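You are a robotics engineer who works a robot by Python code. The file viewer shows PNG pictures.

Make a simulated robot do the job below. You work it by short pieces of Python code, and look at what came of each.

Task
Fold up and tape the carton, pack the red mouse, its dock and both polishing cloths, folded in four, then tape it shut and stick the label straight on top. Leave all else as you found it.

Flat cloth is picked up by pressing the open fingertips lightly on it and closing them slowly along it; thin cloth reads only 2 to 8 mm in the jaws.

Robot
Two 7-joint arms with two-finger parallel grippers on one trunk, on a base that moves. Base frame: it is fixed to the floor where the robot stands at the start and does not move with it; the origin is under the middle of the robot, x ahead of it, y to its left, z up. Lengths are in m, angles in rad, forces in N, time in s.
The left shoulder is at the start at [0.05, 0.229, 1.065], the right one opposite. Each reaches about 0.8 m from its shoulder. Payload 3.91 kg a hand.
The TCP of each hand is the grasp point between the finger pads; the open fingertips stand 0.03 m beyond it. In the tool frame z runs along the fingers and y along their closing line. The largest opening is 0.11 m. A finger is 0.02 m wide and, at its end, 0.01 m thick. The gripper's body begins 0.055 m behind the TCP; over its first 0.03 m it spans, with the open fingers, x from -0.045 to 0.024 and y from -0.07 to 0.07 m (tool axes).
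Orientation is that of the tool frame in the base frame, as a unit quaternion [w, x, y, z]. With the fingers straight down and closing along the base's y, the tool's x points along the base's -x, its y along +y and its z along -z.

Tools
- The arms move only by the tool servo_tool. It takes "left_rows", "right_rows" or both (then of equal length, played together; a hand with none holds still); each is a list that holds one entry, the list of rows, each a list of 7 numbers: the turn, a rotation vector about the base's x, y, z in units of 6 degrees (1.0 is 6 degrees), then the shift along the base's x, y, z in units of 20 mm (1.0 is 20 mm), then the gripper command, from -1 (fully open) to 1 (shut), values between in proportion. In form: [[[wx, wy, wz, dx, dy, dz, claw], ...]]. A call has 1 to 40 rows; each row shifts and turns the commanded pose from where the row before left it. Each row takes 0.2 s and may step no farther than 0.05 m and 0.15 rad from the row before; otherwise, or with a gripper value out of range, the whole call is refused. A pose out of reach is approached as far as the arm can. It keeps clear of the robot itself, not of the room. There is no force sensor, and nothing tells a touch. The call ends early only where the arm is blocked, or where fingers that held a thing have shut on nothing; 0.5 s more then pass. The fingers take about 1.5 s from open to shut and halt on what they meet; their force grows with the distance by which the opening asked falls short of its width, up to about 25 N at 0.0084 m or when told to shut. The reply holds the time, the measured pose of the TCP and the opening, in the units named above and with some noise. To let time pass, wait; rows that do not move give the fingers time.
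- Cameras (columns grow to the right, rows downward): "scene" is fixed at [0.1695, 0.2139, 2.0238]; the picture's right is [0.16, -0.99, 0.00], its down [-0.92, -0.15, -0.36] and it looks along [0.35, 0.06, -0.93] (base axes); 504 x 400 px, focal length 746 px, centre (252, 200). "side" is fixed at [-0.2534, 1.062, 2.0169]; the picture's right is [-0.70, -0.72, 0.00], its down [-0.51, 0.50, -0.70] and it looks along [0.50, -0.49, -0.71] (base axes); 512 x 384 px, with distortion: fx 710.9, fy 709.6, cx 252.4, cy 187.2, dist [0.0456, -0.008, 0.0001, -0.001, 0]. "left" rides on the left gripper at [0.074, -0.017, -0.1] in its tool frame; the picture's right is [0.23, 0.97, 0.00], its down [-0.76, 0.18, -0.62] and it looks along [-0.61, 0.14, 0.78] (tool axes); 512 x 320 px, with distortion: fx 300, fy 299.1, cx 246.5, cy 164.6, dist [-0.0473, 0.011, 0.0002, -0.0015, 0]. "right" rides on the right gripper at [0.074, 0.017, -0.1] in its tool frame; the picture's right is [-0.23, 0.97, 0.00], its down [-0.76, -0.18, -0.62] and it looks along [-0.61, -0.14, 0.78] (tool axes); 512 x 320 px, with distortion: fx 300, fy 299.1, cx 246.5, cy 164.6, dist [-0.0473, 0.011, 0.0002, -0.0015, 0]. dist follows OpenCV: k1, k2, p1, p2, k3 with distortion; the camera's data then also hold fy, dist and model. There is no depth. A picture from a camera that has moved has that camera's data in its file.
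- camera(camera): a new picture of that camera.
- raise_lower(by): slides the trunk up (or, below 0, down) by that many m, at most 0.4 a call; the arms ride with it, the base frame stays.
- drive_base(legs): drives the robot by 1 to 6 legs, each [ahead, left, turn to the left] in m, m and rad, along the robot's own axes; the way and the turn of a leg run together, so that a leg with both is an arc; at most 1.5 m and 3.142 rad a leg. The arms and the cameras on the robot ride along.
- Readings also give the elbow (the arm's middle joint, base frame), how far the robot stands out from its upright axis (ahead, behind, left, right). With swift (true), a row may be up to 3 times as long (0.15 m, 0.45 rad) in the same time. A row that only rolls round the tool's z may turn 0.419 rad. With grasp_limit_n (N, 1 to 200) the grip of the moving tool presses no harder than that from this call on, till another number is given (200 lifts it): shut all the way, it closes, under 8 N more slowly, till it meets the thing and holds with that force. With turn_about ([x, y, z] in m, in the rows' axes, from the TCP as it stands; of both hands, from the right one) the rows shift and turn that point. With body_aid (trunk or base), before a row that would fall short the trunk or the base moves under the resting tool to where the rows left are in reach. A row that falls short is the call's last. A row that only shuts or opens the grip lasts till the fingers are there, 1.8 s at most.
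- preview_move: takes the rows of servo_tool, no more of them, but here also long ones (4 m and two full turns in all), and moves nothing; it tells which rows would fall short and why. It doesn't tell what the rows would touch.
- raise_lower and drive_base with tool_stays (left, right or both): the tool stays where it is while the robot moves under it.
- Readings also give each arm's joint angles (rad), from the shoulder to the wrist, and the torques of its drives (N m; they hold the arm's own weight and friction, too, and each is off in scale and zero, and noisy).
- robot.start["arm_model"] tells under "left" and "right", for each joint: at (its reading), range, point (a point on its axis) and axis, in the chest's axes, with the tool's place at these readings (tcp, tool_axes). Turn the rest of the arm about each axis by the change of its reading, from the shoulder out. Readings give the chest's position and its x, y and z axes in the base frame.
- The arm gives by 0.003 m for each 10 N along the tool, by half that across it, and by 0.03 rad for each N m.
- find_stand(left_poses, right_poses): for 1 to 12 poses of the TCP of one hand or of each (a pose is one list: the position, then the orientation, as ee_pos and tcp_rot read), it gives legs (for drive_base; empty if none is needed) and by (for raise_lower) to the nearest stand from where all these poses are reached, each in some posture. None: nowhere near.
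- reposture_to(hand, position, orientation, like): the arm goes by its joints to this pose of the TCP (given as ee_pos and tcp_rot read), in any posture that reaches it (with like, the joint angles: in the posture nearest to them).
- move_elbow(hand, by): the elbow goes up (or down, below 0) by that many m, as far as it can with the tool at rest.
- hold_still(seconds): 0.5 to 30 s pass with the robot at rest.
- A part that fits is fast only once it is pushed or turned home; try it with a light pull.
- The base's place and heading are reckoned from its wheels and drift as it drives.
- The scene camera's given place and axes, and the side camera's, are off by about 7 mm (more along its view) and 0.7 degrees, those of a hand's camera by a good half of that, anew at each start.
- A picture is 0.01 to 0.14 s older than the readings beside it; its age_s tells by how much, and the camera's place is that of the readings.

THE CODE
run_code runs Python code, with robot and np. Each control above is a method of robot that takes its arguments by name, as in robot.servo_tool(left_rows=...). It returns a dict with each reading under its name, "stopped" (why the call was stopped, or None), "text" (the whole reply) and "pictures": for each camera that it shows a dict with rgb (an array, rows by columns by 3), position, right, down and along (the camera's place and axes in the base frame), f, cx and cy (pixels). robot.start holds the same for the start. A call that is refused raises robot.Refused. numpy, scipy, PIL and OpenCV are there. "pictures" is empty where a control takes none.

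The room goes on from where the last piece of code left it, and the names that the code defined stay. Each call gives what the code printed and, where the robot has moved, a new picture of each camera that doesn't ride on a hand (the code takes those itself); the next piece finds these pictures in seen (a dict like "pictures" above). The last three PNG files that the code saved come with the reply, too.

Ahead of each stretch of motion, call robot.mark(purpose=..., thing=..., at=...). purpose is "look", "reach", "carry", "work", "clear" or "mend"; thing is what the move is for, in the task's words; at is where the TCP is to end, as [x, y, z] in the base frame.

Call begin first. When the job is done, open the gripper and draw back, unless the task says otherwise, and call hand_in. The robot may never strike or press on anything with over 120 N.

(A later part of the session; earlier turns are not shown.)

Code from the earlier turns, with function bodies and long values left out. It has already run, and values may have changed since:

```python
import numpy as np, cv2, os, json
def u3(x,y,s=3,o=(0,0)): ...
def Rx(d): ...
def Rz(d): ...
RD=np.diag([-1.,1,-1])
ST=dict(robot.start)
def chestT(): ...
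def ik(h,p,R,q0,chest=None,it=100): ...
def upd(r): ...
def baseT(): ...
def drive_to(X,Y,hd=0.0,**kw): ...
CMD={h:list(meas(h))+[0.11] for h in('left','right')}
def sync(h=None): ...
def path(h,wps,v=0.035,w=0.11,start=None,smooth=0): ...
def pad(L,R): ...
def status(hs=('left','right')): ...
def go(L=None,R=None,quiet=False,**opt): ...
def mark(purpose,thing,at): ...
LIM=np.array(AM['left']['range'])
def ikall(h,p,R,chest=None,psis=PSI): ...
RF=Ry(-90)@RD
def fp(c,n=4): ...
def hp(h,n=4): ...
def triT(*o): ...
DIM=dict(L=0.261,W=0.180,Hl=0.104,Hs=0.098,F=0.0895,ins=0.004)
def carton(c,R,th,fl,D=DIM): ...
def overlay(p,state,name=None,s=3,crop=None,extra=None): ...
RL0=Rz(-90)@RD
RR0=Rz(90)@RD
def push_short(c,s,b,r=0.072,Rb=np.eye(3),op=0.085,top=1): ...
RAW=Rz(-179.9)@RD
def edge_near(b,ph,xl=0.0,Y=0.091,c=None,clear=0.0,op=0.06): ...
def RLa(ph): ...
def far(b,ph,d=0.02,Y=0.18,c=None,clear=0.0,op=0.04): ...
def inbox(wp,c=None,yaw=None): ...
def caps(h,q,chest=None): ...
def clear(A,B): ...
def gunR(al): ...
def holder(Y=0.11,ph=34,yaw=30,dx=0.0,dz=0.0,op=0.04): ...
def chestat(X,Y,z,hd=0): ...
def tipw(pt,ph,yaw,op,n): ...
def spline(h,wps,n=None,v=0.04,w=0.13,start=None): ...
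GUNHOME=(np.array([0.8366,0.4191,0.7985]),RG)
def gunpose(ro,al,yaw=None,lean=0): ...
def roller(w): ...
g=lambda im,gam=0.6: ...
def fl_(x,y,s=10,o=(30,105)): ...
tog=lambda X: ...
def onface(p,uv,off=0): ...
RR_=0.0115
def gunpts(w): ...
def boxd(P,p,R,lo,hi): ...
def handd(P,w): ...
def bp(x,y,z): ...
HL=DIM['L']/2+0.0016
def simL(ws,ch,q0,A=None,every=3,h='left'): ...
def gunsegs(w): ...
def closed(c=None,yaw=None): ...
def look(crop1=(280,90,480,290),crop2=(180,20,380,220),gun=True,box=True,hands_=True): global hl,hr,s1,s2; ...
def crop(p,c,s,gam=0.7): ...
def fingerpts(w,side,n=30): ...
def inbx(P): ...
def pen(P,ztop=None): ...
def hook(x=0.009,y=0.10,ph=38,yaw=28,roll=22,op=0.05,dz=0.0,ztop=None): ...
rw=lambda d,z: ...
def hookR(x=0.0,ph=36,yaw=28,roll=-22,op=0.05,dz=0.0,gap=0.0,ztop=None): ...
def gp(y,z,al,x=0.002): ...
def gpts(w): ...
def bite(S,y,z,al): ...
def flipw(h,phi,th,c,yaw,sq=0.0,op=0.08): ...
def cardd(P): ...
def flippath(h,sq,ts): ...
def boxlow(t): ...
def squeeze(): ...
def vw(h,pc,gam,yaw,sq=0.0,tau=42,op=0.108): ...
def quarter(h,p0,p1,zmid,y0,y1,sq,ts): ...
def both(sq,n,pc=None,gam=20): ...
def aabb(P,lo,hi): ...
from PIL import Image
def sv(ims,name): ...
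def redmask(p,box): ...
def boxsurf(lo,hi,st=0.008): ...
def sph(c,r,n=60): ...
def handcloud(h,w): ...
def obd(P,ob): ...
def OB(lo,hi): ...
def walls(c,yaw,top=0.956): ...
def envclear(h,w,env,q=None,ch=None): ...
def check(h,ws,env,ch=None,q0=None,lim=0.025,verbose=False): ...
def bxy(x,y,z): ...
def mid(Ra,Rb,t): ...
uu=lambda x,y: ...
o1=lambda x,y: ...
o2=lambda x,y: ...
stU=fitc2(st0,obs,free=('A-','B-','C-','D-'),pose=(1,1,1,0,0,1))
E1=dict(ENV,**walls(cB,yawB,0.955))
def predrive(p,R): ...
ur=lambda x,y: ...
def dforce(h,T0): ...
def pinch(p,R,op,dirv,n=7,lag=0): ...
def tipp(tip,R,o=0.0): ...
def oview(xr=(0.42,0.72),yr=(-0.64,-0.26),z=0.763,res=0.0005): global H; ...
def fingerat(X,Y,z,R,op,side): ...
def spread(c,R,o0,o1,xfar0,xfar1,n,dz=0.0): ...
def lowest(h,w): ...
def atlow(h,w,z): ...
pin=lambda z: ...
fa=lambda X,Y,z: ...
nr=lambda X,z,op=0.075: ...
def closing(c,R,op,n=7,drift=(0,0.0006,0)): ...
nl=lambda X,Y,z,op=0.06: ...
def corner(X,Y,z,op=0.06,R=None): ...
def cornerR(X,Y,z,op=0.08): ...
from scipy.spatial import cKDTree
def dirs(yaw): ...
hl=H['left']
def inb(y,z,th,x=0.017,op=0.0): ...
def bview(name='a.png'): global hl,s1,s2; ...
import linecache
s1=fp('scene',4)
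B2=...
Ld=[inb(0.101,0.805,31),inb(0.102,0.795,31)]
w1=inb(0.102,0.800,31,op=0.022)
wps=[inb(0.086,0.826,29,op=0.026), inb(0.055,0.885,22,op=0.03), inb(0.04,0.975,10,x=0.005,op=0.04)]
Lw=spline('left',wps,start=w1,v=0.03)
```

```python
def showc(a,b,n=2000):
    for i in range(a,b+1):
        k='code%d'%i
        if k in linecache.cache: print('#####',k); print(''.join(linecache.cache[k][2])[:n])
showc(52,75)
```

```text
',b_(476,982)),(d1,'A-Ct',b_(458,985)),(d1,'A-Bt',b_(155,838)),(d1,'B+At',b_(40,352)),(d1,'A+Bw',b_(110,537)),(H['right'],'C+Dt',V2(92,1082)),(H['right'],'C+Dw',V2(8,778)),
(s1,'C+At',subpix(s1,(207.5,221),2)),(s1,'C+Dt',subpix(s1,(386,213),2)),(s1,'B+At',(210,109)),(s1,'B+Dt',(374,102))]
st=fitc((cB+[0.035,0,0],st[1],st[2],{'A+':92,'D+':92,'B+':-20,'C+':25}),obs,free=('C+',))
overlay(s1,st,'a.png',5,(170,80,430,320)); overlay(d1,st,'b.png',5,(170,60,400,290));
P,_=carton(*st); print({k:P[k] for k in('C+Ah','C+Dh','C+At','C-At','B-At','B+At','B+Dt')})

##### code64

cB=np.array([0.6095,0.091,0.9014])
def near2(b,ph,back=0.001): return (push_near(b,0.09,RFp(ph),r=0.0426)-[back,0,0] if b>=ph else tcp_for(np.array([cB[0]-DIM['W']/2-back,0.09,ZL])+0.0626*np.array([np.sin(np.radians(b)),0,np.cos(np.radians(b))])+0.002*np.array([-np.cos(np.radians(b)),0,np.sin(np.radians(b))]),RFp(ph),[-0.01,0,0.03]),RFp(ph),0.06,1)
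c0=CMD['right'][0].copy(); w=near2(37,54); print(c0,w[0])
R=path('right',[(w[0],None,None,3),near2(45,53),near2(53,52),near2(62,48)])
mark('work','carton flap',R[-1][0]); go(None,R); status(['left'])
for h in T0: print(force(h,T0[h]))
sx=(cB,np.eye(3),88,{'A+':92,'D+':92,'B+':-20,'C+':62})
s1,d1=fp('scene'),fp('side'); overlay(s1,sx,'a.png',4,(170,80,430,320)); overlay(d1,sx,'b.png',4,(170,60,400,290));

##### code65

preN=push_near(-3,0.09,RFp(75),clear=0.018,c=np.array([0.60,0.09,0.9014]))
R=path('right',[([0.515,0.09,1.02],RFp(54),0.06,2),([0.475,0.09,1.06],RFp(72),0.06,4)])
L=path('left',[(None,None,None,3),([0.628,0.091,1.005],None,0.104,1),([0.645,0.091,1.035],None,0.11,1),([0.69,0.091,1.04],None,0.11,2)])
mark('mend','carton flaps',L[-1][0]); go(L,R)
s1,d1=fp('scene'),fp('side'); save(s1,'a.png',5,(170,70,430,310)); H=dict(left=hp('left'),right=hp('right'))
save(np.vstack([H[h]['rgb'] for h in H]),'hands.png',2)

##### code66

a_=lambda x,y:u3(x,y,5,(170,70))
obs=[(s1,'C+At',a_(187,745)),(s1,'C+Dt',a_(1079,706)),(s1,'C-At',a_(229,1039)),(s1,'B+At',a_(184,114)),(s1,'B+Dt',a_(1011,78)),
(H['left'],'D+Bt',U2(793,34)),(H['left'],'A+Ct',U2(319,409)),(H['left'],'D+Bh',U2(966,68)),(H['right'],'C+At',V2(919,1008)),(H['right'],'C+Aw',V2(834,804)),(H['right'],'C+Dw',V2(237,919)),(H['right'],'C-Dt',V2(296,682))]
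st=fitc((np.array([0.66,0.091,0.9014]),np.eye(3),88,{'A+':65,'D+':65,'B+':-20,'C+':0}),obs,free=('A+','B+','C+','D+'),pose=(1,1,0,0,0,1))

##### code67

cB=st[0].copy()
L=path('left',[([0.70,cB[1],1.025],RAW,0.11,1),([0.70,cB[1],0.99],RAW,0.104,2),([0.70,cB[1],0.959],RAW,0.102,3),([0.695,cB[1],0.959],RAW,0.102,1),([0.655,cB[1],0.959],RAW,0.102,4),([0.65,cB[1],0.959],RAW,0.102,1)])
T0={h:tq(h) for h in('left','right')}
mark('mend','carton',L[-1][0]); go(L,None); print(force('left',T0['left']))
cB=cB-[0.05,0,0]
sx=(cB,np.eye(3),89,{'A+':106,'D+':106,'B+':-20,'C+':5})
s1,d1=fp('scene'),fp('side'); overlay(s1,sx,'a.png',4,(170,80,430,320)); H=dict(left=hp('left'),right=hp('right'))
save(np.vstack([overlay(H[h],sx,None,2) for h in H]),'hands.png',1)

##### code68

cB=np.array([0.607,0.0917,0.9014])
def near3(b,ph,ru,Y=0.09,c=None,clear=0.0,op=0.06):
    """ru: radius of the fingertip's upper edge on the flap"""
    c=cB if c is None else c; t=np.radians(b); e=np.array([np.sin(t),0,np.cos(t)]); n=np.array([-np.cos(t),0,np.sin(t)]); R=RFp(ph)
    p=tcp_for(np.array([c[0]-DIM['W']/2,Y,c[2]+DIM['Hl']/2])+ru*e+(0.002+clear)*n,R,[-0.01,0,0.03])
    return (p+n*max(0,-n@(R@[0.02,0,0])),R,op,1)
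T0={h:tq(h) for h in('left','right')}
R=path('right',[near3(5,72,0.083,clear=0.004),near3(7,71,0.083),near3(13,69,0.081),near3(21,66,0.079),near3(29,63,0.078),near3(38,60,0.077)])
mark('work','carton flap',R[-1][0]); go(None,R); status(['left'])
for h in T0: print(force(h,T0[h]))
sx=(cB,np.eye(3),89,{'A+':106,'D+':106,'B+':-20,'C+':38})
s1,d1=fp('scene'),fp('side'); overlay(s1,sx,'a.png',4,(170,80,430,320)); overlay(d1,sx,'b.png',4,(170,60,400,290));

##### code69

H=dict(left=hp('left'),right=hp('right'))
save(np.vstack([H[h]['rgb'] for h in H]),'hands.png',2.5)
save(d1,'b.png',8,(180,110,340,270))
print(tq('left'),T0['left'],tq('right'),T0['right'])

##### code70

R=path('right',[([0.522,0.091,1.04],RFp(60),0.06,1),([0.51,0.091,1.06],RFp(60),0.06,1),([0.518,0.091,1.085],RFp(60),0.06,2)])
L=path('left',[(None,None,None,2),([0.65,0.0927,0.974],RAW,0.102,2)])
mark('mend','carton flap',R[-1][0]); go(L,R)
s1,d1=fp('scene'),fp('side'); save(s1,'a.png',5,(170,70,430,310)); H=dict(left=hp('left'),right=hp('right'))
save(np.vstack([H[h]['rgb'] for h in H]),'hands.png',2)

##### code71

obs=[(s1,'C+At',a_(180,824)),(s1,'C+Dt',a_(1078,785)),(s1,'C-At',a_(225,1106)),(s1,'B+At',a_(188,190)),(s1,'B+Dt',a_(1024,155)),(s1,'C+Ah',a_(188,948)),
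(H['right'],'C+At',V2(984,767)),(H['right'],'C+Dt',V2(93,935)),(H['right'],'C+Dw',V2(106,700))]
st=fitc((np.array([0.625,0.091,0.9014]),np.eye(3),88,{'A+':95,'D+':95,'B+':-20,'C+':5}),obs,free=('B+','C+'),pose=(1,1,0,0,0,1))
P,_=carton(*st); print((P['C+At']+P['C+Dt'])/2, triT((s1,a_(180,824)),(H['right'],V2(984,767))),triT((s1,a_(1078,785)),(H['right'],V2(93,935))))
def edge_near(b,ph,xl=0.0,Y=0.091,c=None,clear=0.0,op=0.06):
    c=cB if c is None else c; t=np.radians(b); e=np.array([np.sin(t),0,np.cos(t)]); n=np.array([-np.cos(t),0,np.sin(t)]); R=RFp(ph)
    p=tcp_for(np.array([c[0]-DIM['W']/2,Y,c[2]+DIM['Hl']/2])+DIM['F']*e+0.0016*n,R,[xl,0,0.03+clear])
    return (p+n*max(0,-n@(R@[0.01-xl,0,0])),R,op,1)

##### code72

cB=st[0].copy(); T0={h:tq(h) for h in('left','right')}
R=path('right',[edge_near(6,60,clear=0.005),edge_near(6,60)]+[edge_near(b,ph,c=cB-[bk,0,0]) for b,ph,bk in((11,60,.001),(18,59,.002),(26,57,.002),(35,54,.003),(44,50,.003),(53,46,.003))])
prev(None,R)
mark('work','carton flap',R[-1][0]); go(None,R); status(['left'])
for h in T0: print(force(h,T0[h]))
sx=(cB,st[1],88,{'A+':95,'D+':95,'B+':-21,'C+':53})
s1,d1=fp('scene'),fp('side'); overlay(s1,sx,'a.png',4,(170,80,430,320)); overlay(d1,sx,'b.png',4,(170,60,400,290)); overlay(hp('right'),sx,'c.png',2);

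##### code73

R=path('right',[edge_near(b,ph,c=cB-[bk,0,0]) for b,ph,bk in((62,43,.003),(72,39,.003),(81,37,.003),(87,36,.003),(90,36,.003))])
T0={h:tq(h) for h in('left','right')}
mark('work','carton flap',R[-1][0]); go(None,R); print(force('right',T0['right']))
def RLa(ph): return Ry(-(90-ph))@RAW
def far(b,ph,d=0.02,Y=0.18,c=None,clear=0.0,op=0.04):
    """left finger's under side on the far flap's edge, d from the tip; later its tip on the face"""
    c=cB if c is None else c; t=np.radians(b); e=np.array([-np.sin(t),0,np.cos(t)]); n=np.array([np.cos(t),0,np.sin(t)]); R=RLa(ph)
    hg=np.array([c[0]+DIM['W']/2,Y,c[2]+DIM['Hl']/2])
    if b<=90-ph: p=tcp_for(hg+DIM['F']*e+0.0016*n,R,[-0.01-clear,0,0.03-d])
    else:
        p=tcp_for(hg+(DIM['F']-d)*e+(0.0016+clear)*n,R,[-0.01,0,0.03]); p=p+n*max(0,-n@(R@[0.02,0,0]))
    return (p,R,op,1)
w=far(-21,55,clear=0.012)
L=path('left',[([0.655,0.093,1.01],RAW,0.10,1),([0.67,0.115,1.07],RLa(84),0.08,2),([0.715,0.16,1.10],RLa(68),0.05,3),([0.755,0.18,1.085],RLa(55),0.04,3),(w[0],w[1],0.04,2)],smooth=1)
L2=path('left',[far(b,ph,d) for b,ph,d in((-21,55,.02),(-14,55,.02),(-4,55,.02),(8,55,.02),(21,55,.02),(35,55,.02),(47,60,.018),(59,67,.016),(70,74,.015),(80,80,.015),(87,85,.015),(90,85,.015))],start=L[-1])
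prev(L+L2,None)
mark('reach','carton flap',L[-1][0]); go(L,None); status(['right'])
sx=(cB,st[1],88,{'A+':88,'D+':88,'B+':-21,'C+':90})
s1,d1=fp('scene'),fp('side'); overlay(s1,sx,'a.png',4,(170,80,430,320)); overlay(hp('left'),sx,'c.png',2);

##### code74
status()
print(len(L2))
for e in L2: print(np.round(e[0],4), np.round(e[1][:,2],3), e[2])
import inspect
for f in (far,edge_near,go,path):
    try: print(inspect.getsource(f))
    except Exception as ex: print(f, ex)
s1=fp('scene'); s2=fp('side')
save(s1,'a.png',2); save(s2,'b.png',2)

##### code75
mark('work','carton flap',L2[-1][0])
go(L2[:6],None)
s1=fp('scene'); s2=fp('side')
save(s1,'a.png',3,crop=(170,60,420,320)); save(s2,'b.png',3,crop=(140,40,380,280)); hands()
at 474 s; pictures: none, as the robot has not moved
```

```python
print(chestT()[0],baseT(),np.round(LIM,2).tolist()); print({k:(np.round(v[0],3),np.round(v[2],3)) for k,v in E1.items()}); print(stU[0],stU[2],stU[3],DIM)
```

```text
[ 0.1862 -0.2553  1.26  ] (array([ 0.183 , -0.2517]), np.float64(-0.16480283336930535)) [[-1.15, 2.97], [-0.4, 2.57], [-2.57, 2.57], [0.03, 2.51], [-2.86, 2.86], [-2.01, 2.01], [-3.0, 3.0]]
{'disp': (array([0.53 , 0.45 , 0.798]), array([0.072, 0.062, 0.038])), 'case': (array([0.65 , 0.77 , 0.742]), array([0.35 , 0.23 , 0.143])), 'table': (array([ 0.754, -0.025,  0.74 ]), array([0.296, 0.555, 0.02 ])), 'card': (array([0.912, 0.128, 0.892]), array([0.003, 0.212, 0.152])), 'gun': (array([0.895, 0.46 , 0.8  ]), array([0.135, 0.06 , 0.04 ])), 'green': (array([ 0.725, -0.995,  0.742]), array([0.325, 0.405, 0.043])), 'near': (array([0.538, 0.105, 0.857]), array([0.002, 0.132, 0.097])), 'far': (array([0.72 , 0.101, 0.857]), array([0.002, 0.132, 0.097])), 'lft': (array([0.632, 0.234, 0.857]), array([0.092, 0.002, 0.097])), 'rgt':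 (array([ 0.626, -0.028,  0.857]), array([0.092, 0.002, 0.097])), 'tray': (array([ 0.665, -0.788,  0.809]), array([0.165, 0.162, 0.029])), 'mouse': (array([0.619, 0.046, 0.784]), array([0.032, 0.058, 0.024])), 'dock': (array([0.683, 0.054, 0.776]), array([0.025, 0.036, 0.016]))}
[0.6291 0.1018 0.8115] 88.96967871516816 {'A+': 90, 'B+': 90, 'C+': 90, 'D+': 90, 'A-': np.float64(-1.8047807284706605), 'B-': np.float64(-0.6055518262842224), 'C-': np.float64(2.2550136731732158), 'D-': np.float64(0.40190997186111466)} {'L': 0.2614, 'W': 0.1815, 'Hl': 0.105, 'Hs': 0.0975, 'F': 0.0888, 'ins': 0.0035}
at 474 s; pictures: none, as the robot has not moved
```

```python
cB=np.array([0.629,0.103,0.8135]); yawB=-1.4; ZTOP=0.8685
def gp(y,z,al,x=0.002): return gunpose(bp(x,y,z),al)
def ps_(s,b,**k): return push_short(cB,s,b,Rb=Rz(yawB),**k)
def en(b,ph,y=-0.02,bk=0.0,**k): return inbox(edge_near(b,ph,Y=cB[1]+y,c=cB-[bk,0,0],**k))
def fr(b,ph,d=0.024,y=0.045,**k): return inbox(far(b,ph,d,Y=cB[1]+y,c=cB,**k))
HOLD2=lambda z:(bp(0.025,0,z),Rz(yawB)@RAW,0.102)
KL={'short0':ps_(1,-5),'short115':ps_(1,115),'hold2':HOLD2(0.892),'far0':fr(0,55),'far46':fr(46,60),'far90':fr(90,88),'gun':GUNHOME,
    'g110':gp(-HL-RR_,ZTOP-0.042,110),'g97':gp(-0.117,ZTOP+0.008,97),'g72':gp(0.118,ZTOP+0.007,72),'g41':gp(0.14,ZTOP-0.008,41),'g41b':gp(0.136,ZTOP-0.054,41),'g59':gp(0.135,ZTOP-0.07,59),
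    'lab':tipp([0.485,0.452,0.835],Rx(90)@RF)}
KR={'short0':ps_(-1,-5),'short115':ps_(-1,115),'near0':en(0,60),'near50':en(50,48),'near90':en(90,36),'holder':holder(0.09,34,30,dz=-0.004),'hook':hook(y=0.104,dz=-0.003),'hookR':hookR(0.0,roll=-28,dz=-0.003,gap=0.002)}
print(np.round(RF,1))
for Yb,zc,Xb in((0.02,1.096,0.128),(0.02,1.14,0.128),(0.02,1.185,0.128),(0.06,1.14,0.128),(0.02,1.14,0.16)):
    ch=chestat(Xb,Yb,zc,0); print('== base',Xb,Yb,zc)
    for h,K in(('left',KL),('right',KR)):
        s=''
        for k,w in K.items():
            o=ikall(h,w[0],w[1],ch,np.radians([40,60,80,100])); 
            s+=' %s:%s'%(k,np.round(o[o[:,1]==0][:,9],1).tolist() if len(o) else 'FAR')
        print(h,s.replace(', ',','))
```

```text
[[-0.  0.  1.]
 [ 0.  1.  0.]
 [-1.  0. -0.]]
== base 0.128 0.02 1.096
left  short0:[-0.3,-0.0,0.2,0.5] short115:[-0.1,0.1,0.3,0.6] hold2:[-0.1,0.1,0.3,0.5] far0:[0.2,0.4,0.6,0.8] far46:[0.1,0.2,0.5,0.7] far90:[-0.1,0.1,0.3,0.5] gun:[0.8,0.8,0.8,0.8] g110:[-0.1,0.0,0.1,0.2] g97:[-0.0,-0.0,0.1,0.3] g72:[0.4,0.4,0.4,-0.1] g41:[0.3,0.2,-0.1,-0.4] g41b:[0.2,0.1,-0.1,-0.5] g59:[0.5,0.5,0.5,-0.4] lab:[0.2,0.2,0.1,-0.1]
right  short0:[-0.3,-0.1,0.2,0.4] short115:[-0.0,0.1,0.3,0.5] near0:[-0.3,-0.2,-0.1,0.2] near50:[-0.0,0.0,0.1,0.3] near90:[0.3,0.2,0.2,0.3] holder:[0.5,0.6,0.6,0.6] hook:[0.1,0.2,0.3,0.3] hookR:[0.4,0.4,0.4,0.4]
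== base 0.128 0.02 1.14
left  short0:[-0.2,0.0,0.3,0.5] short115:[-0.0,0.2,0.4,0.6] hold2:[-0.0,0.2,0.4,0.6] far0:[0.3,0.5,0.6,0.8] far46:[0.2,0.3,0.5,0.7] far90:[0.0,0.2,0.4,0.6] gun:[0.6,0.6,0.6,0.6] g110:[-0.0,0.1,0.1,0.2] g97:[0.0,0.1,0.2,0.3] g72:[0.4,0.4,0.4,-0.0] g41:[0.2,0.1,-0.1,-0.5] g41b:[0.1,0.0,0.1,-0.0] g59:[0.4,0.5,0.5,-0.2] lab:[0.1,0.2,0.2,0.1]
right  short0:[-0.2,-0.0,0.2,0.5] short115:[0.0,0.2,0.4,0.5] near0:[-0.2,-0.2,0.0,0.2] near50:[0.1,0.1,0.2,0.3] near90:[0.3,0.3,0.3,0.4] holder:[0.5,0.6,0.6,0.6] hook:[0.1,0.2,0.3,0.2] hookR:[0.5,0.5,0.5,0.5]
== base 0.128 0.02 1.185
left  short0:[-0.1,0.1,0.4,0.6] short115:[0.1,0.3,0.5,0.7] hold2:[0.1,0.2,0.4,0.7] far0:[0.4,0.5,0.7,0.8] far46:[0.3,0.4,0.6,0.7] far90:[0.1,0.3,0.5,0.7] gun:[0.3,0.3,0.3,0.3] g110:[0.0,0.2,0.2,0.2] g97:[0.1,0.1,0.2,0.4] g72:[0.4,0.4,0.4,0.0] g41:[0.1,-0.0,0.1,-0.0] g41b:[-0.0,-0.1,0.2,0.0] g59:[0.3,0.4,0.5,0.2] lab:[-0.0,0.2,0.3,0.4]
right  short0:[-0.1,0.1,0.3,0.5] short115:[0.1,0.3,0.5,0.5] near0:[-0.1,-0.1,0.1,0.3] near50:[0.2,0.2,0.3,0.4] near90:[0.4,0.4,0.4,0.4] holder:[0.6,0.7,0.7,0.7] hook:[0.2,0.2,0.3,0.2] hookR:[0.5,0.5,0.5,0.5]
== base 0.128 0.06 1.14
left  short0:[-0.2,0.0,0.3,0.5] short115:[-0.0,0.2,0.4,0.6] hold2:[0.0,0.2,0.4,0.6] far0:[0.3,0.4,0.6,0.8] far46:[0.2,0.3,0.5,0.7] far90:[0.0,0.2,0.4,0.6] gun:[0.7,0.7,0.7,0.7] g110:[-0.1,-0.0,0.1,0.1] g97:[0.1,0.1,0.2,0.3] g72:[0.3,0.3,0.3,0.3] g41:[0.4,0.3,0.0,-0.3] g41b:[0.2,0.2,-0.1,0.1] g59:[0.5,0.5,0.5,0.1] lab:[-0.1,0.3,0.2,0.2]
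right  short0:[-0.2,-0.0,0.2,0.5] short115:[0.0,0.2,0.4,0.6] near0:[-0.3,-0.2,0.0,0.3] near50:[0.1,0.1,0.2,0.4] near90:[0.4,0.3,0.3,0.4] holder:[0.5,0.5,0.5,0.5] hook:[0.3,0.4,0.4,0.4] hookR:[0.4,0.4,0.4,0.4]
== base 0.16 0.02 1.14
left  short0:[-0.2,0.0,0.3,0.6] short115:[-0.1,0.1,0.4,0.6] hold2:[-0.1,0.1,0.3,0.6] far0:[0.3,0.4,0.6,0.8] far46:[0.1,0.3,0.5,0.6] far90:[-0.1,0.1,0.4,0.6] gun:[0.9,0.9,0.9,0.8] g110:[-0.0,-0.0,0.0,0.2] g97:[-0.1,-0.0,0.1,0.2] g72:[0.3,0.3,0.3,-0.3] g41:[0.2,0.1,-0.1,-1.8] g41b:[0.1,0.0,0.1,-0.2] g59:[0.4,0.4,0.4,-0.4] lab:[0.2,0.0,0.1,-0.0]
right  short0:[-0.3,-0.0,0.2,0.5] short115:[-0.0,0.1,0.4,0.6] near0:[-0.3,-0.2,-0.1,0.2] near50:[0.0,0.0,0.1,0.3] near90:[0.3,0.2,0.2,0.3] holder:[0.5,0.5,0.5,0.5] hook:[0.2,0.2,0.3,0.2] hookR:[0.3,0.3,0.3,0.3]
at 474 s; pictures: none, as the robot has not moved
```

```python
GL=Rz(yawB)@RL0; GR=Rz(yawB)@RR0
pL=ps_(1,-9)[0]*[1,1,0]+[0,0,1.005]; pR=ps_(-1,-9)[0]*[1,1,0]+[0,-0.008,1.01]; print(pL,pR)
b,h=baseT(); toCur=lambda p:np.r_[b,0]+Rz(np.degrees(h))@(p-[0.128,0.02,0])
L=spline('left',[inb(0.04,0.975,10,x=0.012,op=0.04),([0.637,0.19,1.012],mid(Rz(yawB)@RD,GL,0.5),0.06),(pL,GL,0.085)],w=0.14,v=0.035)
R=spline('right',[(toCur(pR),Rz(np.degrees(h))@GR,0.085)],n=len(L))
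QL=check('left',L,E1,lim=0.03,verbose=True); QR=check('right',R,E1)
q=QL[-1]
for t in np.linspace(0,1,6):
    ch=chestat(0.186+(0.128-0.186)*t,-0.255+0.275*t,1.26,-9.44*(1-t)); q,e,el=ik('left',pL,GL,q,ch); print(np.round(q,2),round(e,4),np.round(el,2))
ch=chestat(0.128,0.02,1.14,0); q,e,el=ik('left',pL,GL,q,ch); print(np.round(q,2),round(e,4),np.round(el,2))
q,e,el=ik('right',pR,GR,QR[-1],ch); print(np.round(q,2),round(e,4),np.round(el,2))
```

```text
[0.6328 0.2569 1.005 ] [ 0.6252 -0.0589  1.01  ]
0 [0.644 0.14  0.968] [ 0.97  1.36 -1.24  1.83  1.16 -1.52  0.64] m 0.48 e 0.0000 [0.4  0.24 1.22]
1 [0.642 0.138 1.001] [ 1.01  1.41 -1.19  1.85  1.27 -1.54  0.59] m 0.46 e 0.0000 [0.39 0.25 1.23]
2 [0.641 0.139 1.006] [ 1.02  1.44 -1.18  1.85  1.32 -1.52  0.48] m 0.49 e 0.0000 [0.38 0.25 1.24]
3 [0.64  0.144 1.008] [ 1.02  1.46 -1.18  1.84  1.36 -1.49  0.31] m 0.52 e 0.0000 [0.37 0.26 1.24]
4 [0.639 0.153 1.01 ] [ 1.02  1.49 -1.18  1.82  1.4  -1.46  0.13] m 0.55 e 0.0000 [0.37 0.26 1.24]
5 [0.639 0.164 1.011] [ 1.01  1.52 -1.18  1.79  1.44 -1.43 -0.06] m 0.58 e 0.0000 [0.36 0.26 1.25]
6 [0.638 0.176 1.012] [ 1.01  1.54 -1.18  1.75  1.48 -1.41 -0.25] m 0.60 e 0.0000 [0.35 0.26 1.25]
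7 [0.637 0.187 1.012] [ 1.01  1.55 -1.18  1.71  1.53 -1.4  -0.44] m 0.61 e 0.0000 [0.35 0.26 1.25]
8 [0.636 0.198 1.012] [ 1.    1.56 -1.18  1.68  1.55 -1.4  -0.62] m 0.61 e 0.0000 [0.35 0.26 1.25]
9 [0.636 0.209 1.011] [ 1.    1.57 -1.18  1.66  1.55 -1.39 -0.79] m 0.62 e 0.0000 [0.35 0.26 1.26]
10 [0.635 0.22  1.01 ] [ 1.    1.58 -1.19  1.63  1.56 -1.38 -0.96] m 0.63 e 0.0000 [0.34 0.26 1.26]
11 [0.634 0.232 1.009] [ 0.99  1.59 -1.19  1.6   1.57 -1.37 -1.14] m 0.64 e 0.0000 [0.34 0.27 1.26]
12 [0.633 0.244 1.007] [ 0.99  1.59 -1.2   1.56  1.58 -1.36 -1.32] m 0.65 e 0.0000 [0.34 0.27 1.26]
13 [0.633 0.257 1.005] [ 0.98  1.59 -1.2   1.52  1.59 -1.35 -1.5 ] m 0.65 e 0.0000 [0.34 0.27 1.26]
left 14 rows; margin 0.46 err 0.0000 end q [ 0.98  1.59 -1.2   1.52  1.59 -1.35 -1.5 ] elb [0.34 0.27 1.26] {'lft': (0.0223, 'fing', 12)}
right 14 rows; margin 0.50 err 0.0000 end q [ 1.75  0.34 -2.02  1.5   1.78 -1.2  -0.46] elb [ 0.47 -0.62  1.3 ] {}
[ 0.99  1.59 -1.2   1.52  1.59 -1.36 -1.5 ] 0.0 [0.34 0.27 1.26]
[ 1.02  1.46 -1.17  1.61  1.51 -1.43 -1.32] 0.0001 [0.34 0.32 1.24]
[ 1.06  1.31 -1.15  1.66  1.44 -1.5  -1.17] 0.0001 [0.35 0.36 1.22]
[ 1.1   1.14 -1.16  1.67  1.38 -1.57 -1.04] 0.0001 [0.37 0.4  1.2 ]
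[ 1.14  0.95 -1.18  1.64  1.33 -1.62 -0.93] 0.0001 [0.39 0.43 1.19]
[ 1.18  0.75 -1.21  1.57  1.29 -1.65 -0.84] 0.0001 [0.4  0.45 1.18]
[ 1.38  0.74 -1.12  1.58  1.43 -1.89 -0.81] 0.0 [0.42 0.44 1.1 ]
[ 1.94  0.37 -1.91  1.49  1.93 -1.41 -0.52] 0.0 [ 0.46 -0.3   1.24]
at 474 s; pictures: none, as the robot has not moved
```

```python
L=spline('left',[inb(0.04,0.975,10,x=0.012,op=0.04),([0.639,0.155,1.012],mid(Rz(yawB)@RD,GL,0.3),0.06)],w=0.13,v=0.035)
R=spline('right',[(toCur(pR),Rz(np.degrees(h))@GR,0.085)],n=len(L))
L,R=pad(L,R); print(len(L))
mark('reach','carton top flaps',pL)
go(L,R)
r=drive_to(0.125,0.038,0.008,tool_stays='left'); print(r['stopped'],r['time'],baseT(),chestT()[0])
sync(); CMD['left'][2]=0.06; CMD['right'][2]=0.085; status()
bview()
```

```text
7
t 476.2 chest z 1.2601
left p [0.6396 0.1548 1.012 ] err mm [ 0.6 -0.2  0. ] deg 0.3 w 0.0596 q [0.993, 1.508, -1.148, 1.772, 1.503, -1.426, -0.063] elb [0.36 0.26 1.25]
right p [ 0.6592 -0.411   1.0094] err mm [-1.3  0.  -0.6] deg 0.3 w 0.0853 q [1.758, 0.335, -2.032, 1.508, 1.782, -1.189, -0.461] elb [ 0.47 -0.62  1.31]
None 482.8 (array([0.1339, 0.0329]), np.float64(0.013197166630694646)) [0.1303 0.0328 1.2608]
left p [0.6397 0.1589 1.0113] err mm [0. 0. 0.] deg 0.0 w 0.0596 q [1.227, 0.461, -1.25, 1.475, 1.251, -1.695, 0.449] elb [0.45 0.39 1.17]
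right p [ 0.624  -0.0338  1.0091] err mm [0. 0. 0.] deg 0.0 w 0.0853 q [1.754, 0.333, -2.032, 1.506, 1.78, -1.189, -0.463] elb [ 0.48 -0.28  1.31]
at 483 s; pictures: scene, side, a.png, b.png
```

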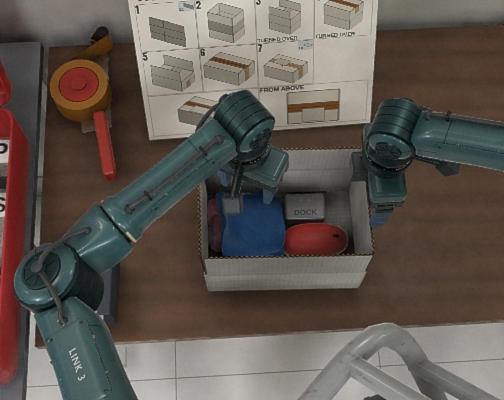

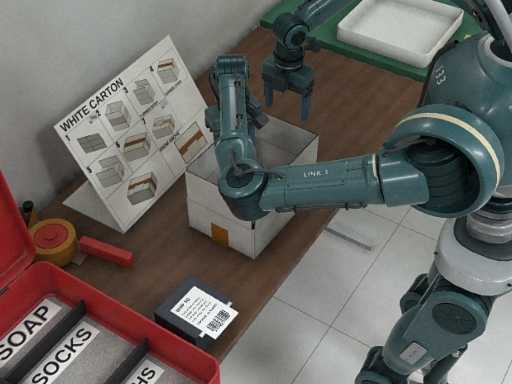

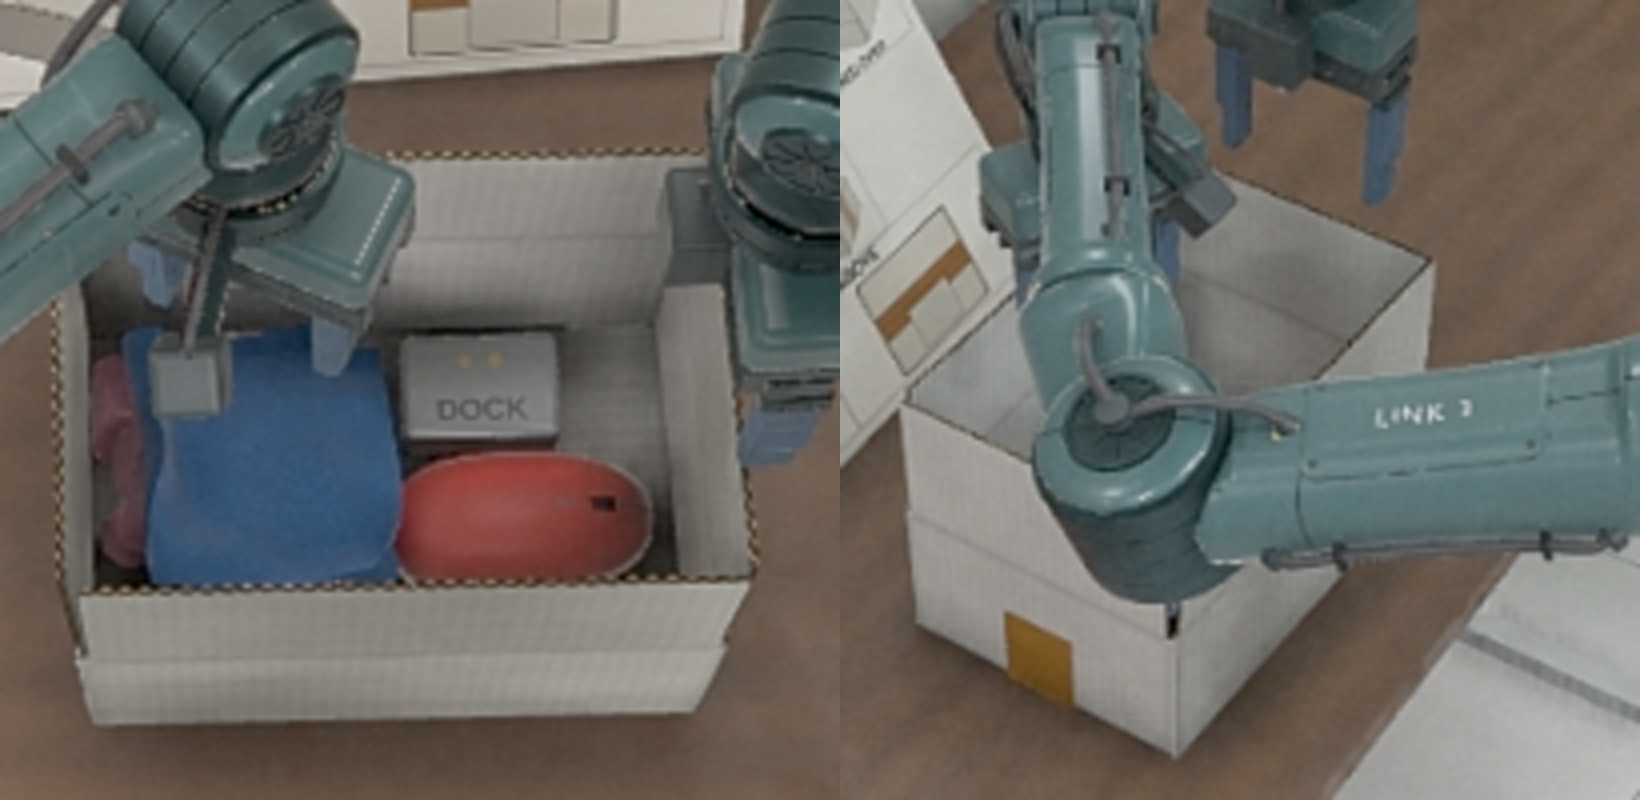

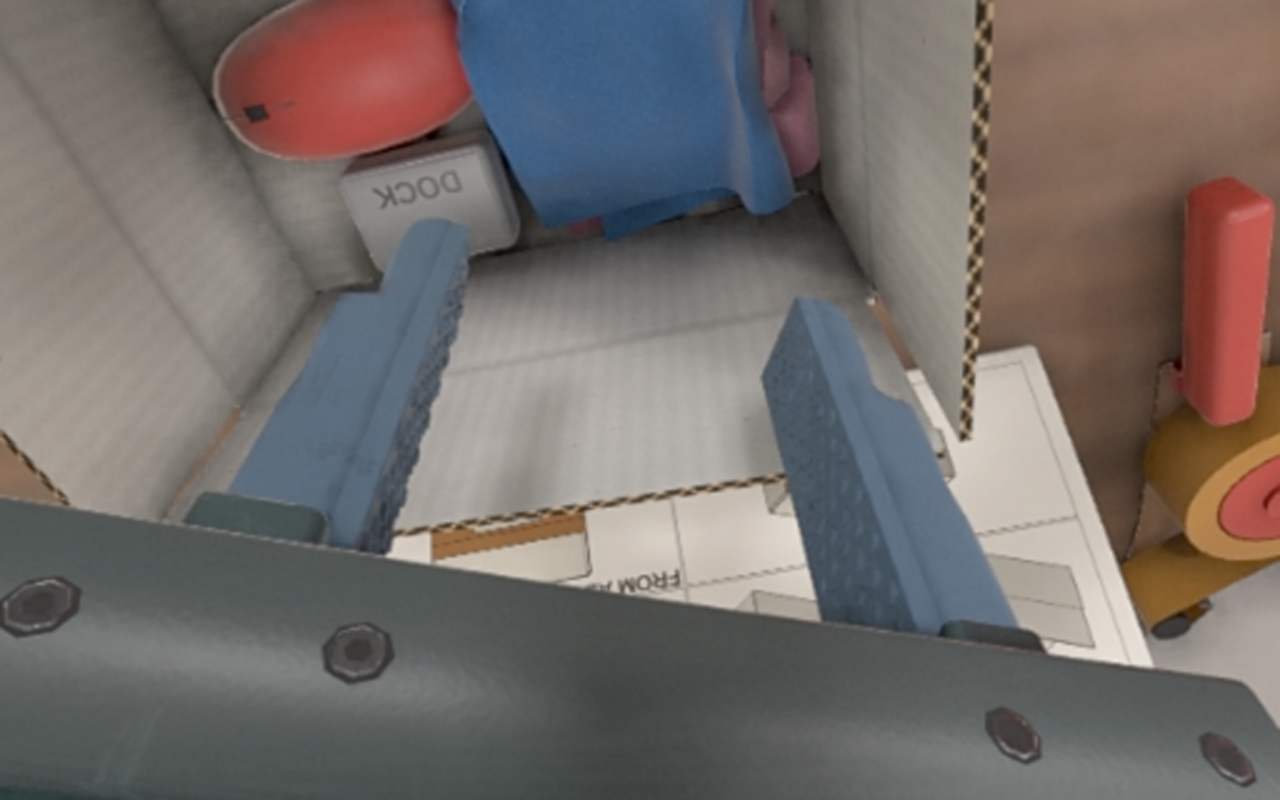

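```python
def up(c=None,yaw=None,A=-1.8,B=-0.6,C=2.3,D=0.4,th=89.3):
    # the top flaps are the '+' ones of this copy of the model
    return (cB if c is None else c,Rz(yawB if yaw is None else yaw),th,{'A+':A,'B+':B,'C+':C,'D+':D,'A-':90,'B-':90,'C-':90,'D-':90})
hl=hp('left'); hr=hp('right'); s1=fp('scene'); s2=fp('side')
stx=up(th=90.7,B=2.3,C=-0.6)
Image.fromarray(np.vstack([overlay(hl,stx,None,2),overlay(hr,stx,None,2)])).save('b.png')
sv([overlay(s1,stx,None,4,(185,110,395,310)),overlay(s2,stx,None,4,(170,70,370,270))],'a.png')
```

```text
at 483 s; pictures: b.png, a.png
```

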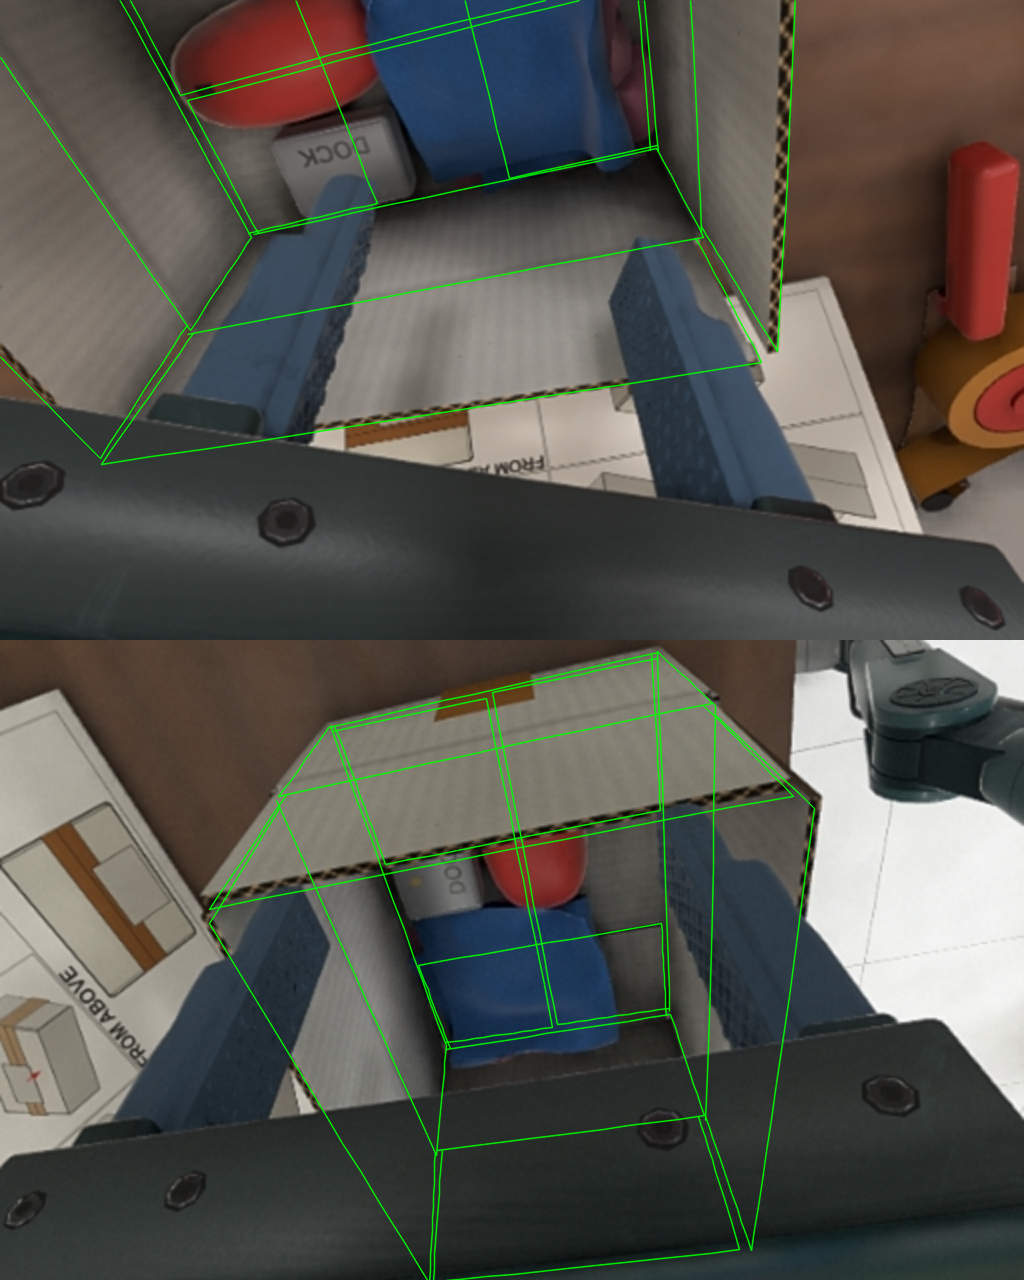

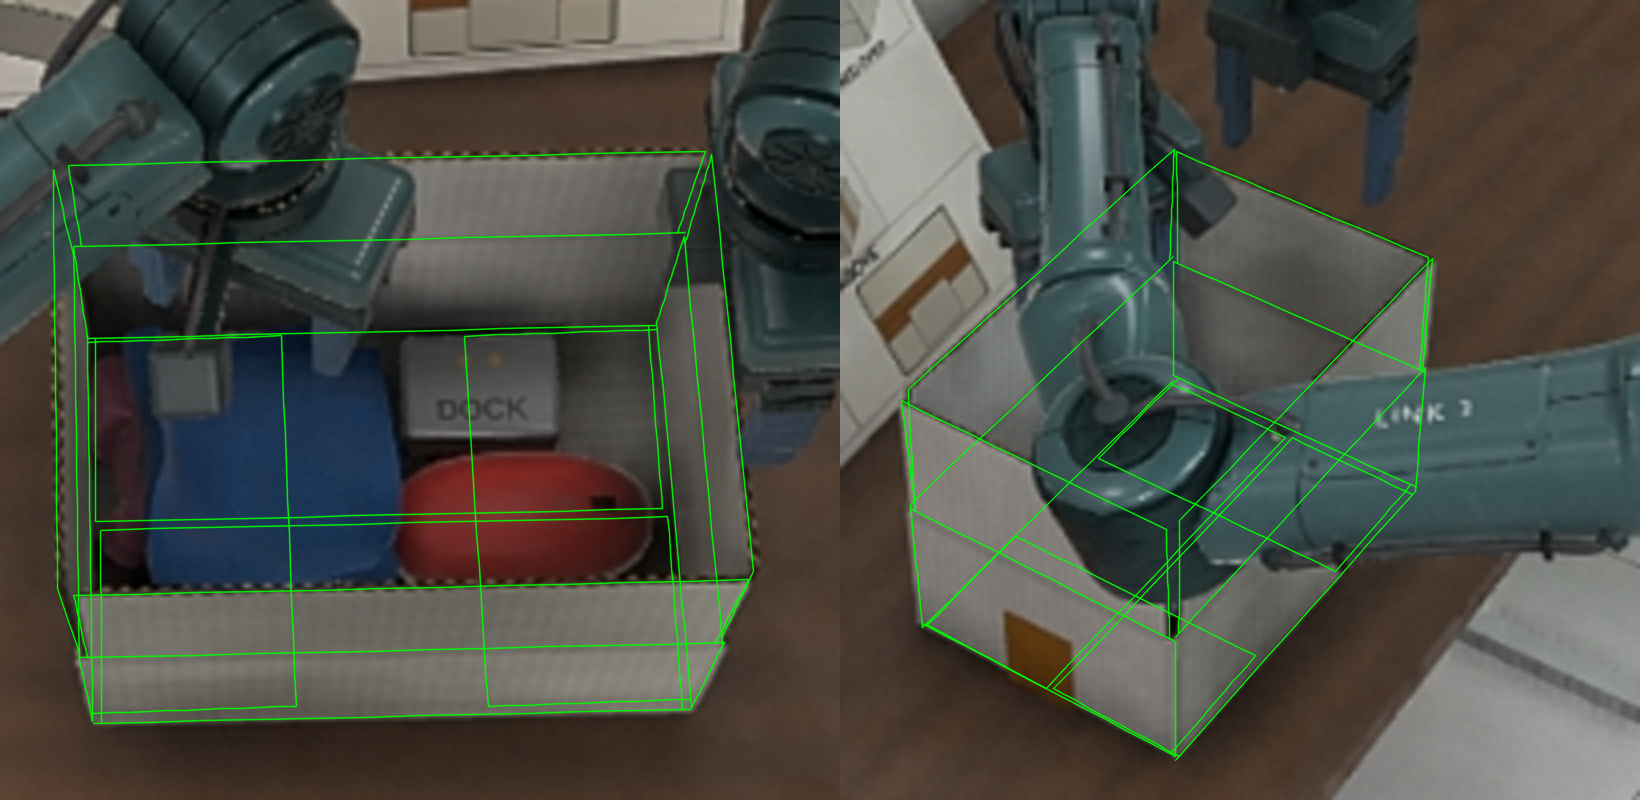

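```python
cB=np.array([0.629,0.1025,0.8125]); ZTOP=0.868
E2={k:E1[k] for k in('disp','case','table','card','gun')}
def flapobs(c,yaw,A=0,B=0,C=0,D=0):
    P,_=carton(*up(c,yaw,A,B,C,D,90)); o={}
    for k,(a,b) in {'A':('B','C'),'B':('A','D'),'C':('A','D'),'D':('B','C')}.items():
        h1,h2,t1=P[k+'+'+a+'h'],P[k+'+'+b+'h'],P[k+'+'+a+'t']; u=(h2-h1); v=(t1-h1); lu,lv=np.linalg.norm(u),np.linalg.norm(v); u/=lu; v/=lv
        o['f'+k]=((h2+t1)/2,np.stack([u,v,np.cross(u,v)],1),np.array([lu/2,lv/2,0.0016]))
    return o
def hh(wl,wr):
    A=np.vstack(list(handcloud('left',wl).values())); B=np.vstack(list(handcloud('right',wr).values())); return round(float(cKDTree(A).query(B)[0].min()),3)
bs=[-7,-3,2,8,16,26,37,48,59,70,81,90,99,108,116,121]
pL=ps_(1,-9)[0]*[1,1,0]+[0,0,1.003]; pR=ps_(-1,-9)[0]*[1,1,0]+[0,-0.002,0.995]
L1=spline('left',[([0.636,0.215,1.012],mid(CMD['left'][1],GL,0.6),0.075),(pL,GL,0.085)],w=0.14)+path('left',[ps_(1,-9)[:3]+(2,)],start=(pL,GL,0.085))
R1=spline('right',[(pR,GR,0.085)],n=len(L1)-2)+path('right',[(ps_(-1,-9)[0]-[0,0.002,0],GR,0.085,2)],start=(pR,GR,0.085))
L2=path('left',[ps_(1,b) for b in bs],start=L1[-1]); R2=path('right',[ps_(-1,b) for b in bs],start=R1[-1])
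bu=[112,98,84,70]
L3=path('left',[ps_(1,b) for b in bu],start=L2[-1]); R3=path('right',[ps_(-1,b) for b in bu],start=R2[-1])
GH2=Rz(yawB)@RAW
L4=spline('left',[(bp(0.003,0.075,0.965),GL,0.085),(bp(0.012,0.04,1.0),mid(GL,GH2,0.45),0.10),(bp(0.025,0.0,0.985),GH2,0.11)],start=L3[-1],w=0.14)
w0=en(-0.6,60,clear=0.012)
R4=spline('right',[(bp(-0.003,-0.085,0.97),GR,0.08),(bp(-0.03,-0.085,1.02),mid(GR,w0[1],0.2),0.07),(bp(-0.10,-0.05,1.025),mid(GR,w0[1],0.7),0.06),w0[:3]],start=R3[-1],w=0.14)
print(len(L4),len(R4)); L4,R4=pad(L4,R4)
L5=path('left',[(bp(0.025,0,0.94),GH2,0.108,2),(bp(0.025,0,0.905),GH2,0.102,2),(bp(0.025,0,0.890),GH2,0.10,1)],start=L4[-1]); R5=[R4[-1]]*len(L5)
R6=path('right',[en(0,60)]+[en(b,ph,bk=bk) for b,ph,bk in((5,60,0),(11,60,.001),(18,59,.002),(26,57,.002),(35,54,.003),(44,50,.003),(53,46,.003))],start=R5[-1]); L6=[L5[-1]]*len(R6)
w=fr(-1,55,clear=0.012)
L7=spline('left',[(bp(0.03,0.005,0.945),GH2,0.09),(bp(0.04,0.03,1.0),Rz(yawB)@RLa(80),0.06),(bp(0.075,0.045,1.01),Rz(yawB)@RLa(62),0.04),w[:3]],start=L6[-1]); R7=[R6[-1]]*len(L7)
L8=path('left',[fr(*t) for t in((2,55),(10,55),(21,55),(35,55),(46,62),(56,70),(66,77),(76,83),(85,87),(90,88))],start=L7[-1])
R8=[R6[-1]]*5+path('right',[en(b,ph,bk=0.003) for b,ph in((60,43),(68,40),(77,38),(85,36),(90,36))],start=R6[-1])
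for zc in(1.26,1.17):
    ch=chestat(0.130,0.033,zc,0.75); print('=====',zc)
    ql=ST['left_joint angles']; qr=ST['right_joint angles']
    for nm,Lx,Rx_ in(('1',L1,R1),('2',L2,R2),('3',L3,R3),('4',L4,R4),('5',L5,R5),('6',L6,R6),('7',L7,R7),('8',L8,R8)):
        print('--',nm); QL=check('left',Lx,E2,ch,ql,lim=0.04); QR=check('right',Rx_,E2,ch,qr,lim=0.04); ql,qr=QL[-1],QR[-1]
        print('   arms',min(clear(caps('left',a,ch),caps('right',b,ch)) for a,b in zip(QL,QR)),'hands',min(hh(a,b) for a,b in zip(Lx,Rx_)))
```

```text
13 14
===== 1.26
-- 1
left 10 rows; margin 0.32 err 0.0000 end q [ 1.18  0.71 -1.34  1.53  1.28 -1.53 -0.82] elb [0.41 0.45 1.17] {}
right 10 rows; margin 0.49 err 0.0000 end q [ 1.68  0.35 -2.08  1.48  1.73 -1.11 -0.47] elb [ 0.48 -0.28  1.28] {}
   arms (np.float64(0.084), 'body', 'motor') hands 0.089
-- 2
left 16 rows; margin 0.47 err 0.0002 end q [ 1.06  0.47 -1.43  1.33  1.15 -1.38 -0.74] elb [0.43 0.39 1.12] {}
right 16 rows; margin 0.46 err 0.0002 end q [ 1.44  0.06 -2.1   1.13  1.69 -1.03 -0.46] elb [ 0.49 -0.19  1.21] {}
   arms (np.float64(0.037), 'motor', 'motor') hands 0.047
-- 3
left 4 rows; margin 0.53 err 0.0001 end q [ 1.13  0.5  -1.39  1.43  1.2  -1.48 -0.7 ] elb [0.43 0.4  1.14] {}
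right 4 rows; margin 0.46 err 0.0002 end q [ 1.55  0.1  -2.07  1.24  1.72 -1.09 -0.43] elb [ 0.49 -0.2   1.24] {}
   arms (np.float64(0.038), 'motor', 'motor') hands 0.048
-- 4
left 14 rows; margin 0.40 err 0.0002 end q [ 1.33  0.3  -1.46  1.3   1.34 -1.54 -2.19] elb [0.47 0.34 1.19] {}
right 14 rows; margin 0.35 err 0.0000 end q [ 1.79 -0.05 -2.09  1.92  1.09 -1.25  2.17] elb [ 0.49 -0.16  1.32] {}
   arms (np.float64(0.053), 'motor', 'motor') hands 0.059
-- 5
left 5 rows; margin 0.51 err 0.0000 end q [ 1.19  0.24 -1.53  1.14  1.25 -1.37 -2.25] elb [0.46 0.32 1.15] {}
right 5 rows; margin 0.35 err 0.0000 end q [ 1.79 -0.05 -2.09  1.92  1.09 -1.25  2.17] elb [ 0.49 -0.16  1.32] {}
   arms (np.float64(0.045), 'fore', 'body') hands 0.071
-- 6
left 8 rows; margin 0.64 err 0.0000 end q [ 1.19  0.24 -1.53  1.14  1.25 -1.37 -2.25] elb [0.46 0.32 1.15] {}
right 8 rows; margin 0.27 err 0.0002 end q [ 1.67 -0.13 -2.27  1.72  0.78 -1.23  2.27] elb [ 0.49 -0.14  1.28] {}
   arms (np.float64(0.001), 'motor', 'fing') hands 0.01
-- 7
left 7 rows; margin 0.54 err 0.0000 end q [ 1.27  0.45 -1.56  1.44  0.77 -1.11 -2.  ] elb [0.45 0.38 1.18] {}
right 7 rows; margin 0.27 err 0.0000 end q [ 1.67 -0.13 -2.27  1.72  0.78 -1.23  2.27] elb [ 0.49 -0.14  1.28] {}
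   arms (np.float64(0.014), 'fing', 'fing') hands 0.034
-- 8
left 10 rows; margin 0.67 err 0.0001 end q [ 1.21  0.36 -1.55  1.21  1.26 -1.33 -2.29] elb [0.45 0.36 1.16] {}
right 10 rows; margin 0.15 err 0.0001 end q [ 1.51 -0.22 -2.42  1.56  0.57 -1.29  2.41] elb [ 0.48 -0.11  1.23] {}
   arms (np.float64(0.011), 'wrist', 'body') hands 0.017
===== 1.17
-- 1
left 10 rows; margin 0.16 err 0.0002 end q [ 1.3   0.72 -1.23  1.59  1.37 -1.73 -0.79] elb [0.41 0.46 1.11] {}
right 10 rows; margin 0.56 err 0.0001 end q [ 1.84  0.4  -2.    1.54  1.84 -1.26 -0.48] elb [ 0.47 -0.3   1.24] {}
   arms (np.float64(0.085), 'body', 'motor') hands 0.089
-- 2
left 16 rows; margin 0.27 err 0.0002 end q [ 1.17  0.52 -1.34  1.49  1.22 -1.56 -0.68] elb [0.43 0.4  1.06] {}
right 16 rows; margin 0.52 err 0.0002 end q [ 1.63  0.12 -2.05  1.3   1.77 -1.14 -0.41] elb [ 0.49 -0.21  1.18] {}
   arms (np.float64(0.037), 'motor', 'motor') hands 0.047
-- 3
left 4 rows; margin 0.35 err 0.0001 end q [ 1.24  0.53 -1.3   1.54  1.29 -1.66 -0.65] elb [0.44 0.41 1.09] {}
right 4 rows; margin 0.52 err 0.0002 end q [ 1.72  0.15 -2.    1.35  1.82 -1.21 -0.41] elb [ 0.49 -0.22  1.21] {}
   arms (np.float64(0.038), 'motor', 'motor') hands 0.048
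-- 4
left 14 rows; margin 0.22 err 0.0002 end q [ 1.44  0.3  -1.34  1.34  1.4  -1.72 -2.17] elb [0.48 0.34 1.13] {}
right 14 rows; margin 0.34 err 0.0000 end q [ 2.15 -0.06 -2.06  1.98  1.42 -1.11  2.09] elb [ 0.45 -0.15  1.33] {}
   arms (np.float64(0.053), 'motor', 'motor') hands 0.059
-- 5
left 5 rows; margin 0.32 err 0.0000 end q [ 1.29  0.29 -1.42  1.29  1.3  -1.56 -2.2 ] elb [0.47 0.34 1.09] {}
right 5 rows; margin 0.34 err 0.0000 end q [ 2.15 -0.06 -2.06  1.98  1.42 -1.11  2.09] elb [ 0.45 -0.15  1.33] {}
   arms (np.float64(0.044), 'fore', 'body') hands 0.071
-- 6
left 8 rows; margin 0.45 err 0.0000 end q [ 1.29  0.29 -1.42  1.29  1.3  -1.56 -2.2 ] elb [0.47 0.34 1.09] {}
right 8 rows; margin 0.23 err 0.0002 end q [ 2.03 -0.17 -2.27  1.85  1.06 -1.1   2.28] elb [ 0.46 -0.12  1.29] {}
   arms (np.float64(0.001), 'motor', 'fing') hands 0.01
-- 7
left 7 rows; margin 0.35 err 0.0000 end q [ 1.38  0.48 -1.43  1.52  0.87 -1.29 -2.08] elb [0.45 0.39 1.12] {}
right 7 rows; margin 0.23 err 0.0000 end q [ 2.03 -0.17 -2.27  1.85  1.06 -1.1   2.28] elb [ 0.46 -0.12  1.29] {}
   arms (np.float64(0.014), 'fing', 'fing') hands 0.034
-- 8
left 10 rows; margin 0.48 err 0.0002 end q [ 1.31  0.41 -1.43  1.35  1.3  -1.53 -2.25] elb [0.46 0.37 1.1 ] {}
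right 10 rows; margin 0.11 err 0.0001 end q [ 1.88 -0.29 -2.42  1.76  0.82 -1.2   2.49] elb [ 0.47 -0.09  1.25] {}
   arms (np.float64(0.011), 'wrist', 'body') hands 0.017
at 483 s; pictures: none, as the robot has not moved
```

```python
keep={h:list(CMD[h]) for h in CMD}
r=upd(robot.raise_lower(by=-0.075,tool_stays='both')); print(r['stopped'],r['time'],chestT()[0]); sync(); CMD['left'][2]=0.06; CMD['right'][2]=0.085
L1=spline('left',[([0.636,0.215,1.012],mid(CMD['left'][1],GL,0.6),0.075),(pL,GL,0.085)],w=0.14)+path('left',[ps_(1,-9)[:3]+(2,)],start=(pL,GL,0.085))
R1=spline('right',[(pR,GR,0.085)],n=len(L1)-2)+path('right',[(ps_(-1,-9)[0]-[0,0.002,0],GR,0.085,2)],start=(pR,GR,0.085))
E3=dict(E2); E3.update(flapobs(cB,yawB))
check('left',L1,E3,lim=0.03); check('right',R1,E3,lim=0.03)
go(L1,R1)
hl=hp('left'); hr=hp('right'); stx=up(th=90.7,B=2.3,C=-0.6)
Image.fromarray(np.vstack([overlay(hl,stx,None,2),overlay(hr,stx,None,2)])).save('b.png')
```

```text
None 484.5 [0.1298 0.0329 1.1868]
left 10 rows; margin 0.18 err 0.0000 end q [ 1.27  0.72 -1.24  1.58  1.34 -1.69 -0.8 ] elb [0.41 0.46 1.12] {'fA': (0.0116, 'fing', 9)}
right 10 rows; margin 0.55 err 0.0000 end q [ 1.81  0.4  -2.01  1.54  1.81 -1.23 -0.48] elb [ 0.47 -0.29  1.25] {'fD': (0.0136, 'fing', 8)}
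t 487.7 chest z 1.186
left p [0.6326 0.2559 0.9624] err mm [-0.2 -0.5  0.3] deg 0.1 w 0.0855 q [1.312, 0.728, -1.306, 1.583, 1.379, -1.662, -0.792] elb [0.41 0.46 1.13]
right p [ 0.6245 -0.0533  0.9623] err mm [-0.7  0.1  0.2] deg 0.3 w 0.0853 q [1.805, 0.403, -2.007, 1.552, 1.801, -1.237, -0.464] elb [ 0.47 -0.3   1.25]
at 488 s; pictures: scene, side, b.png
```

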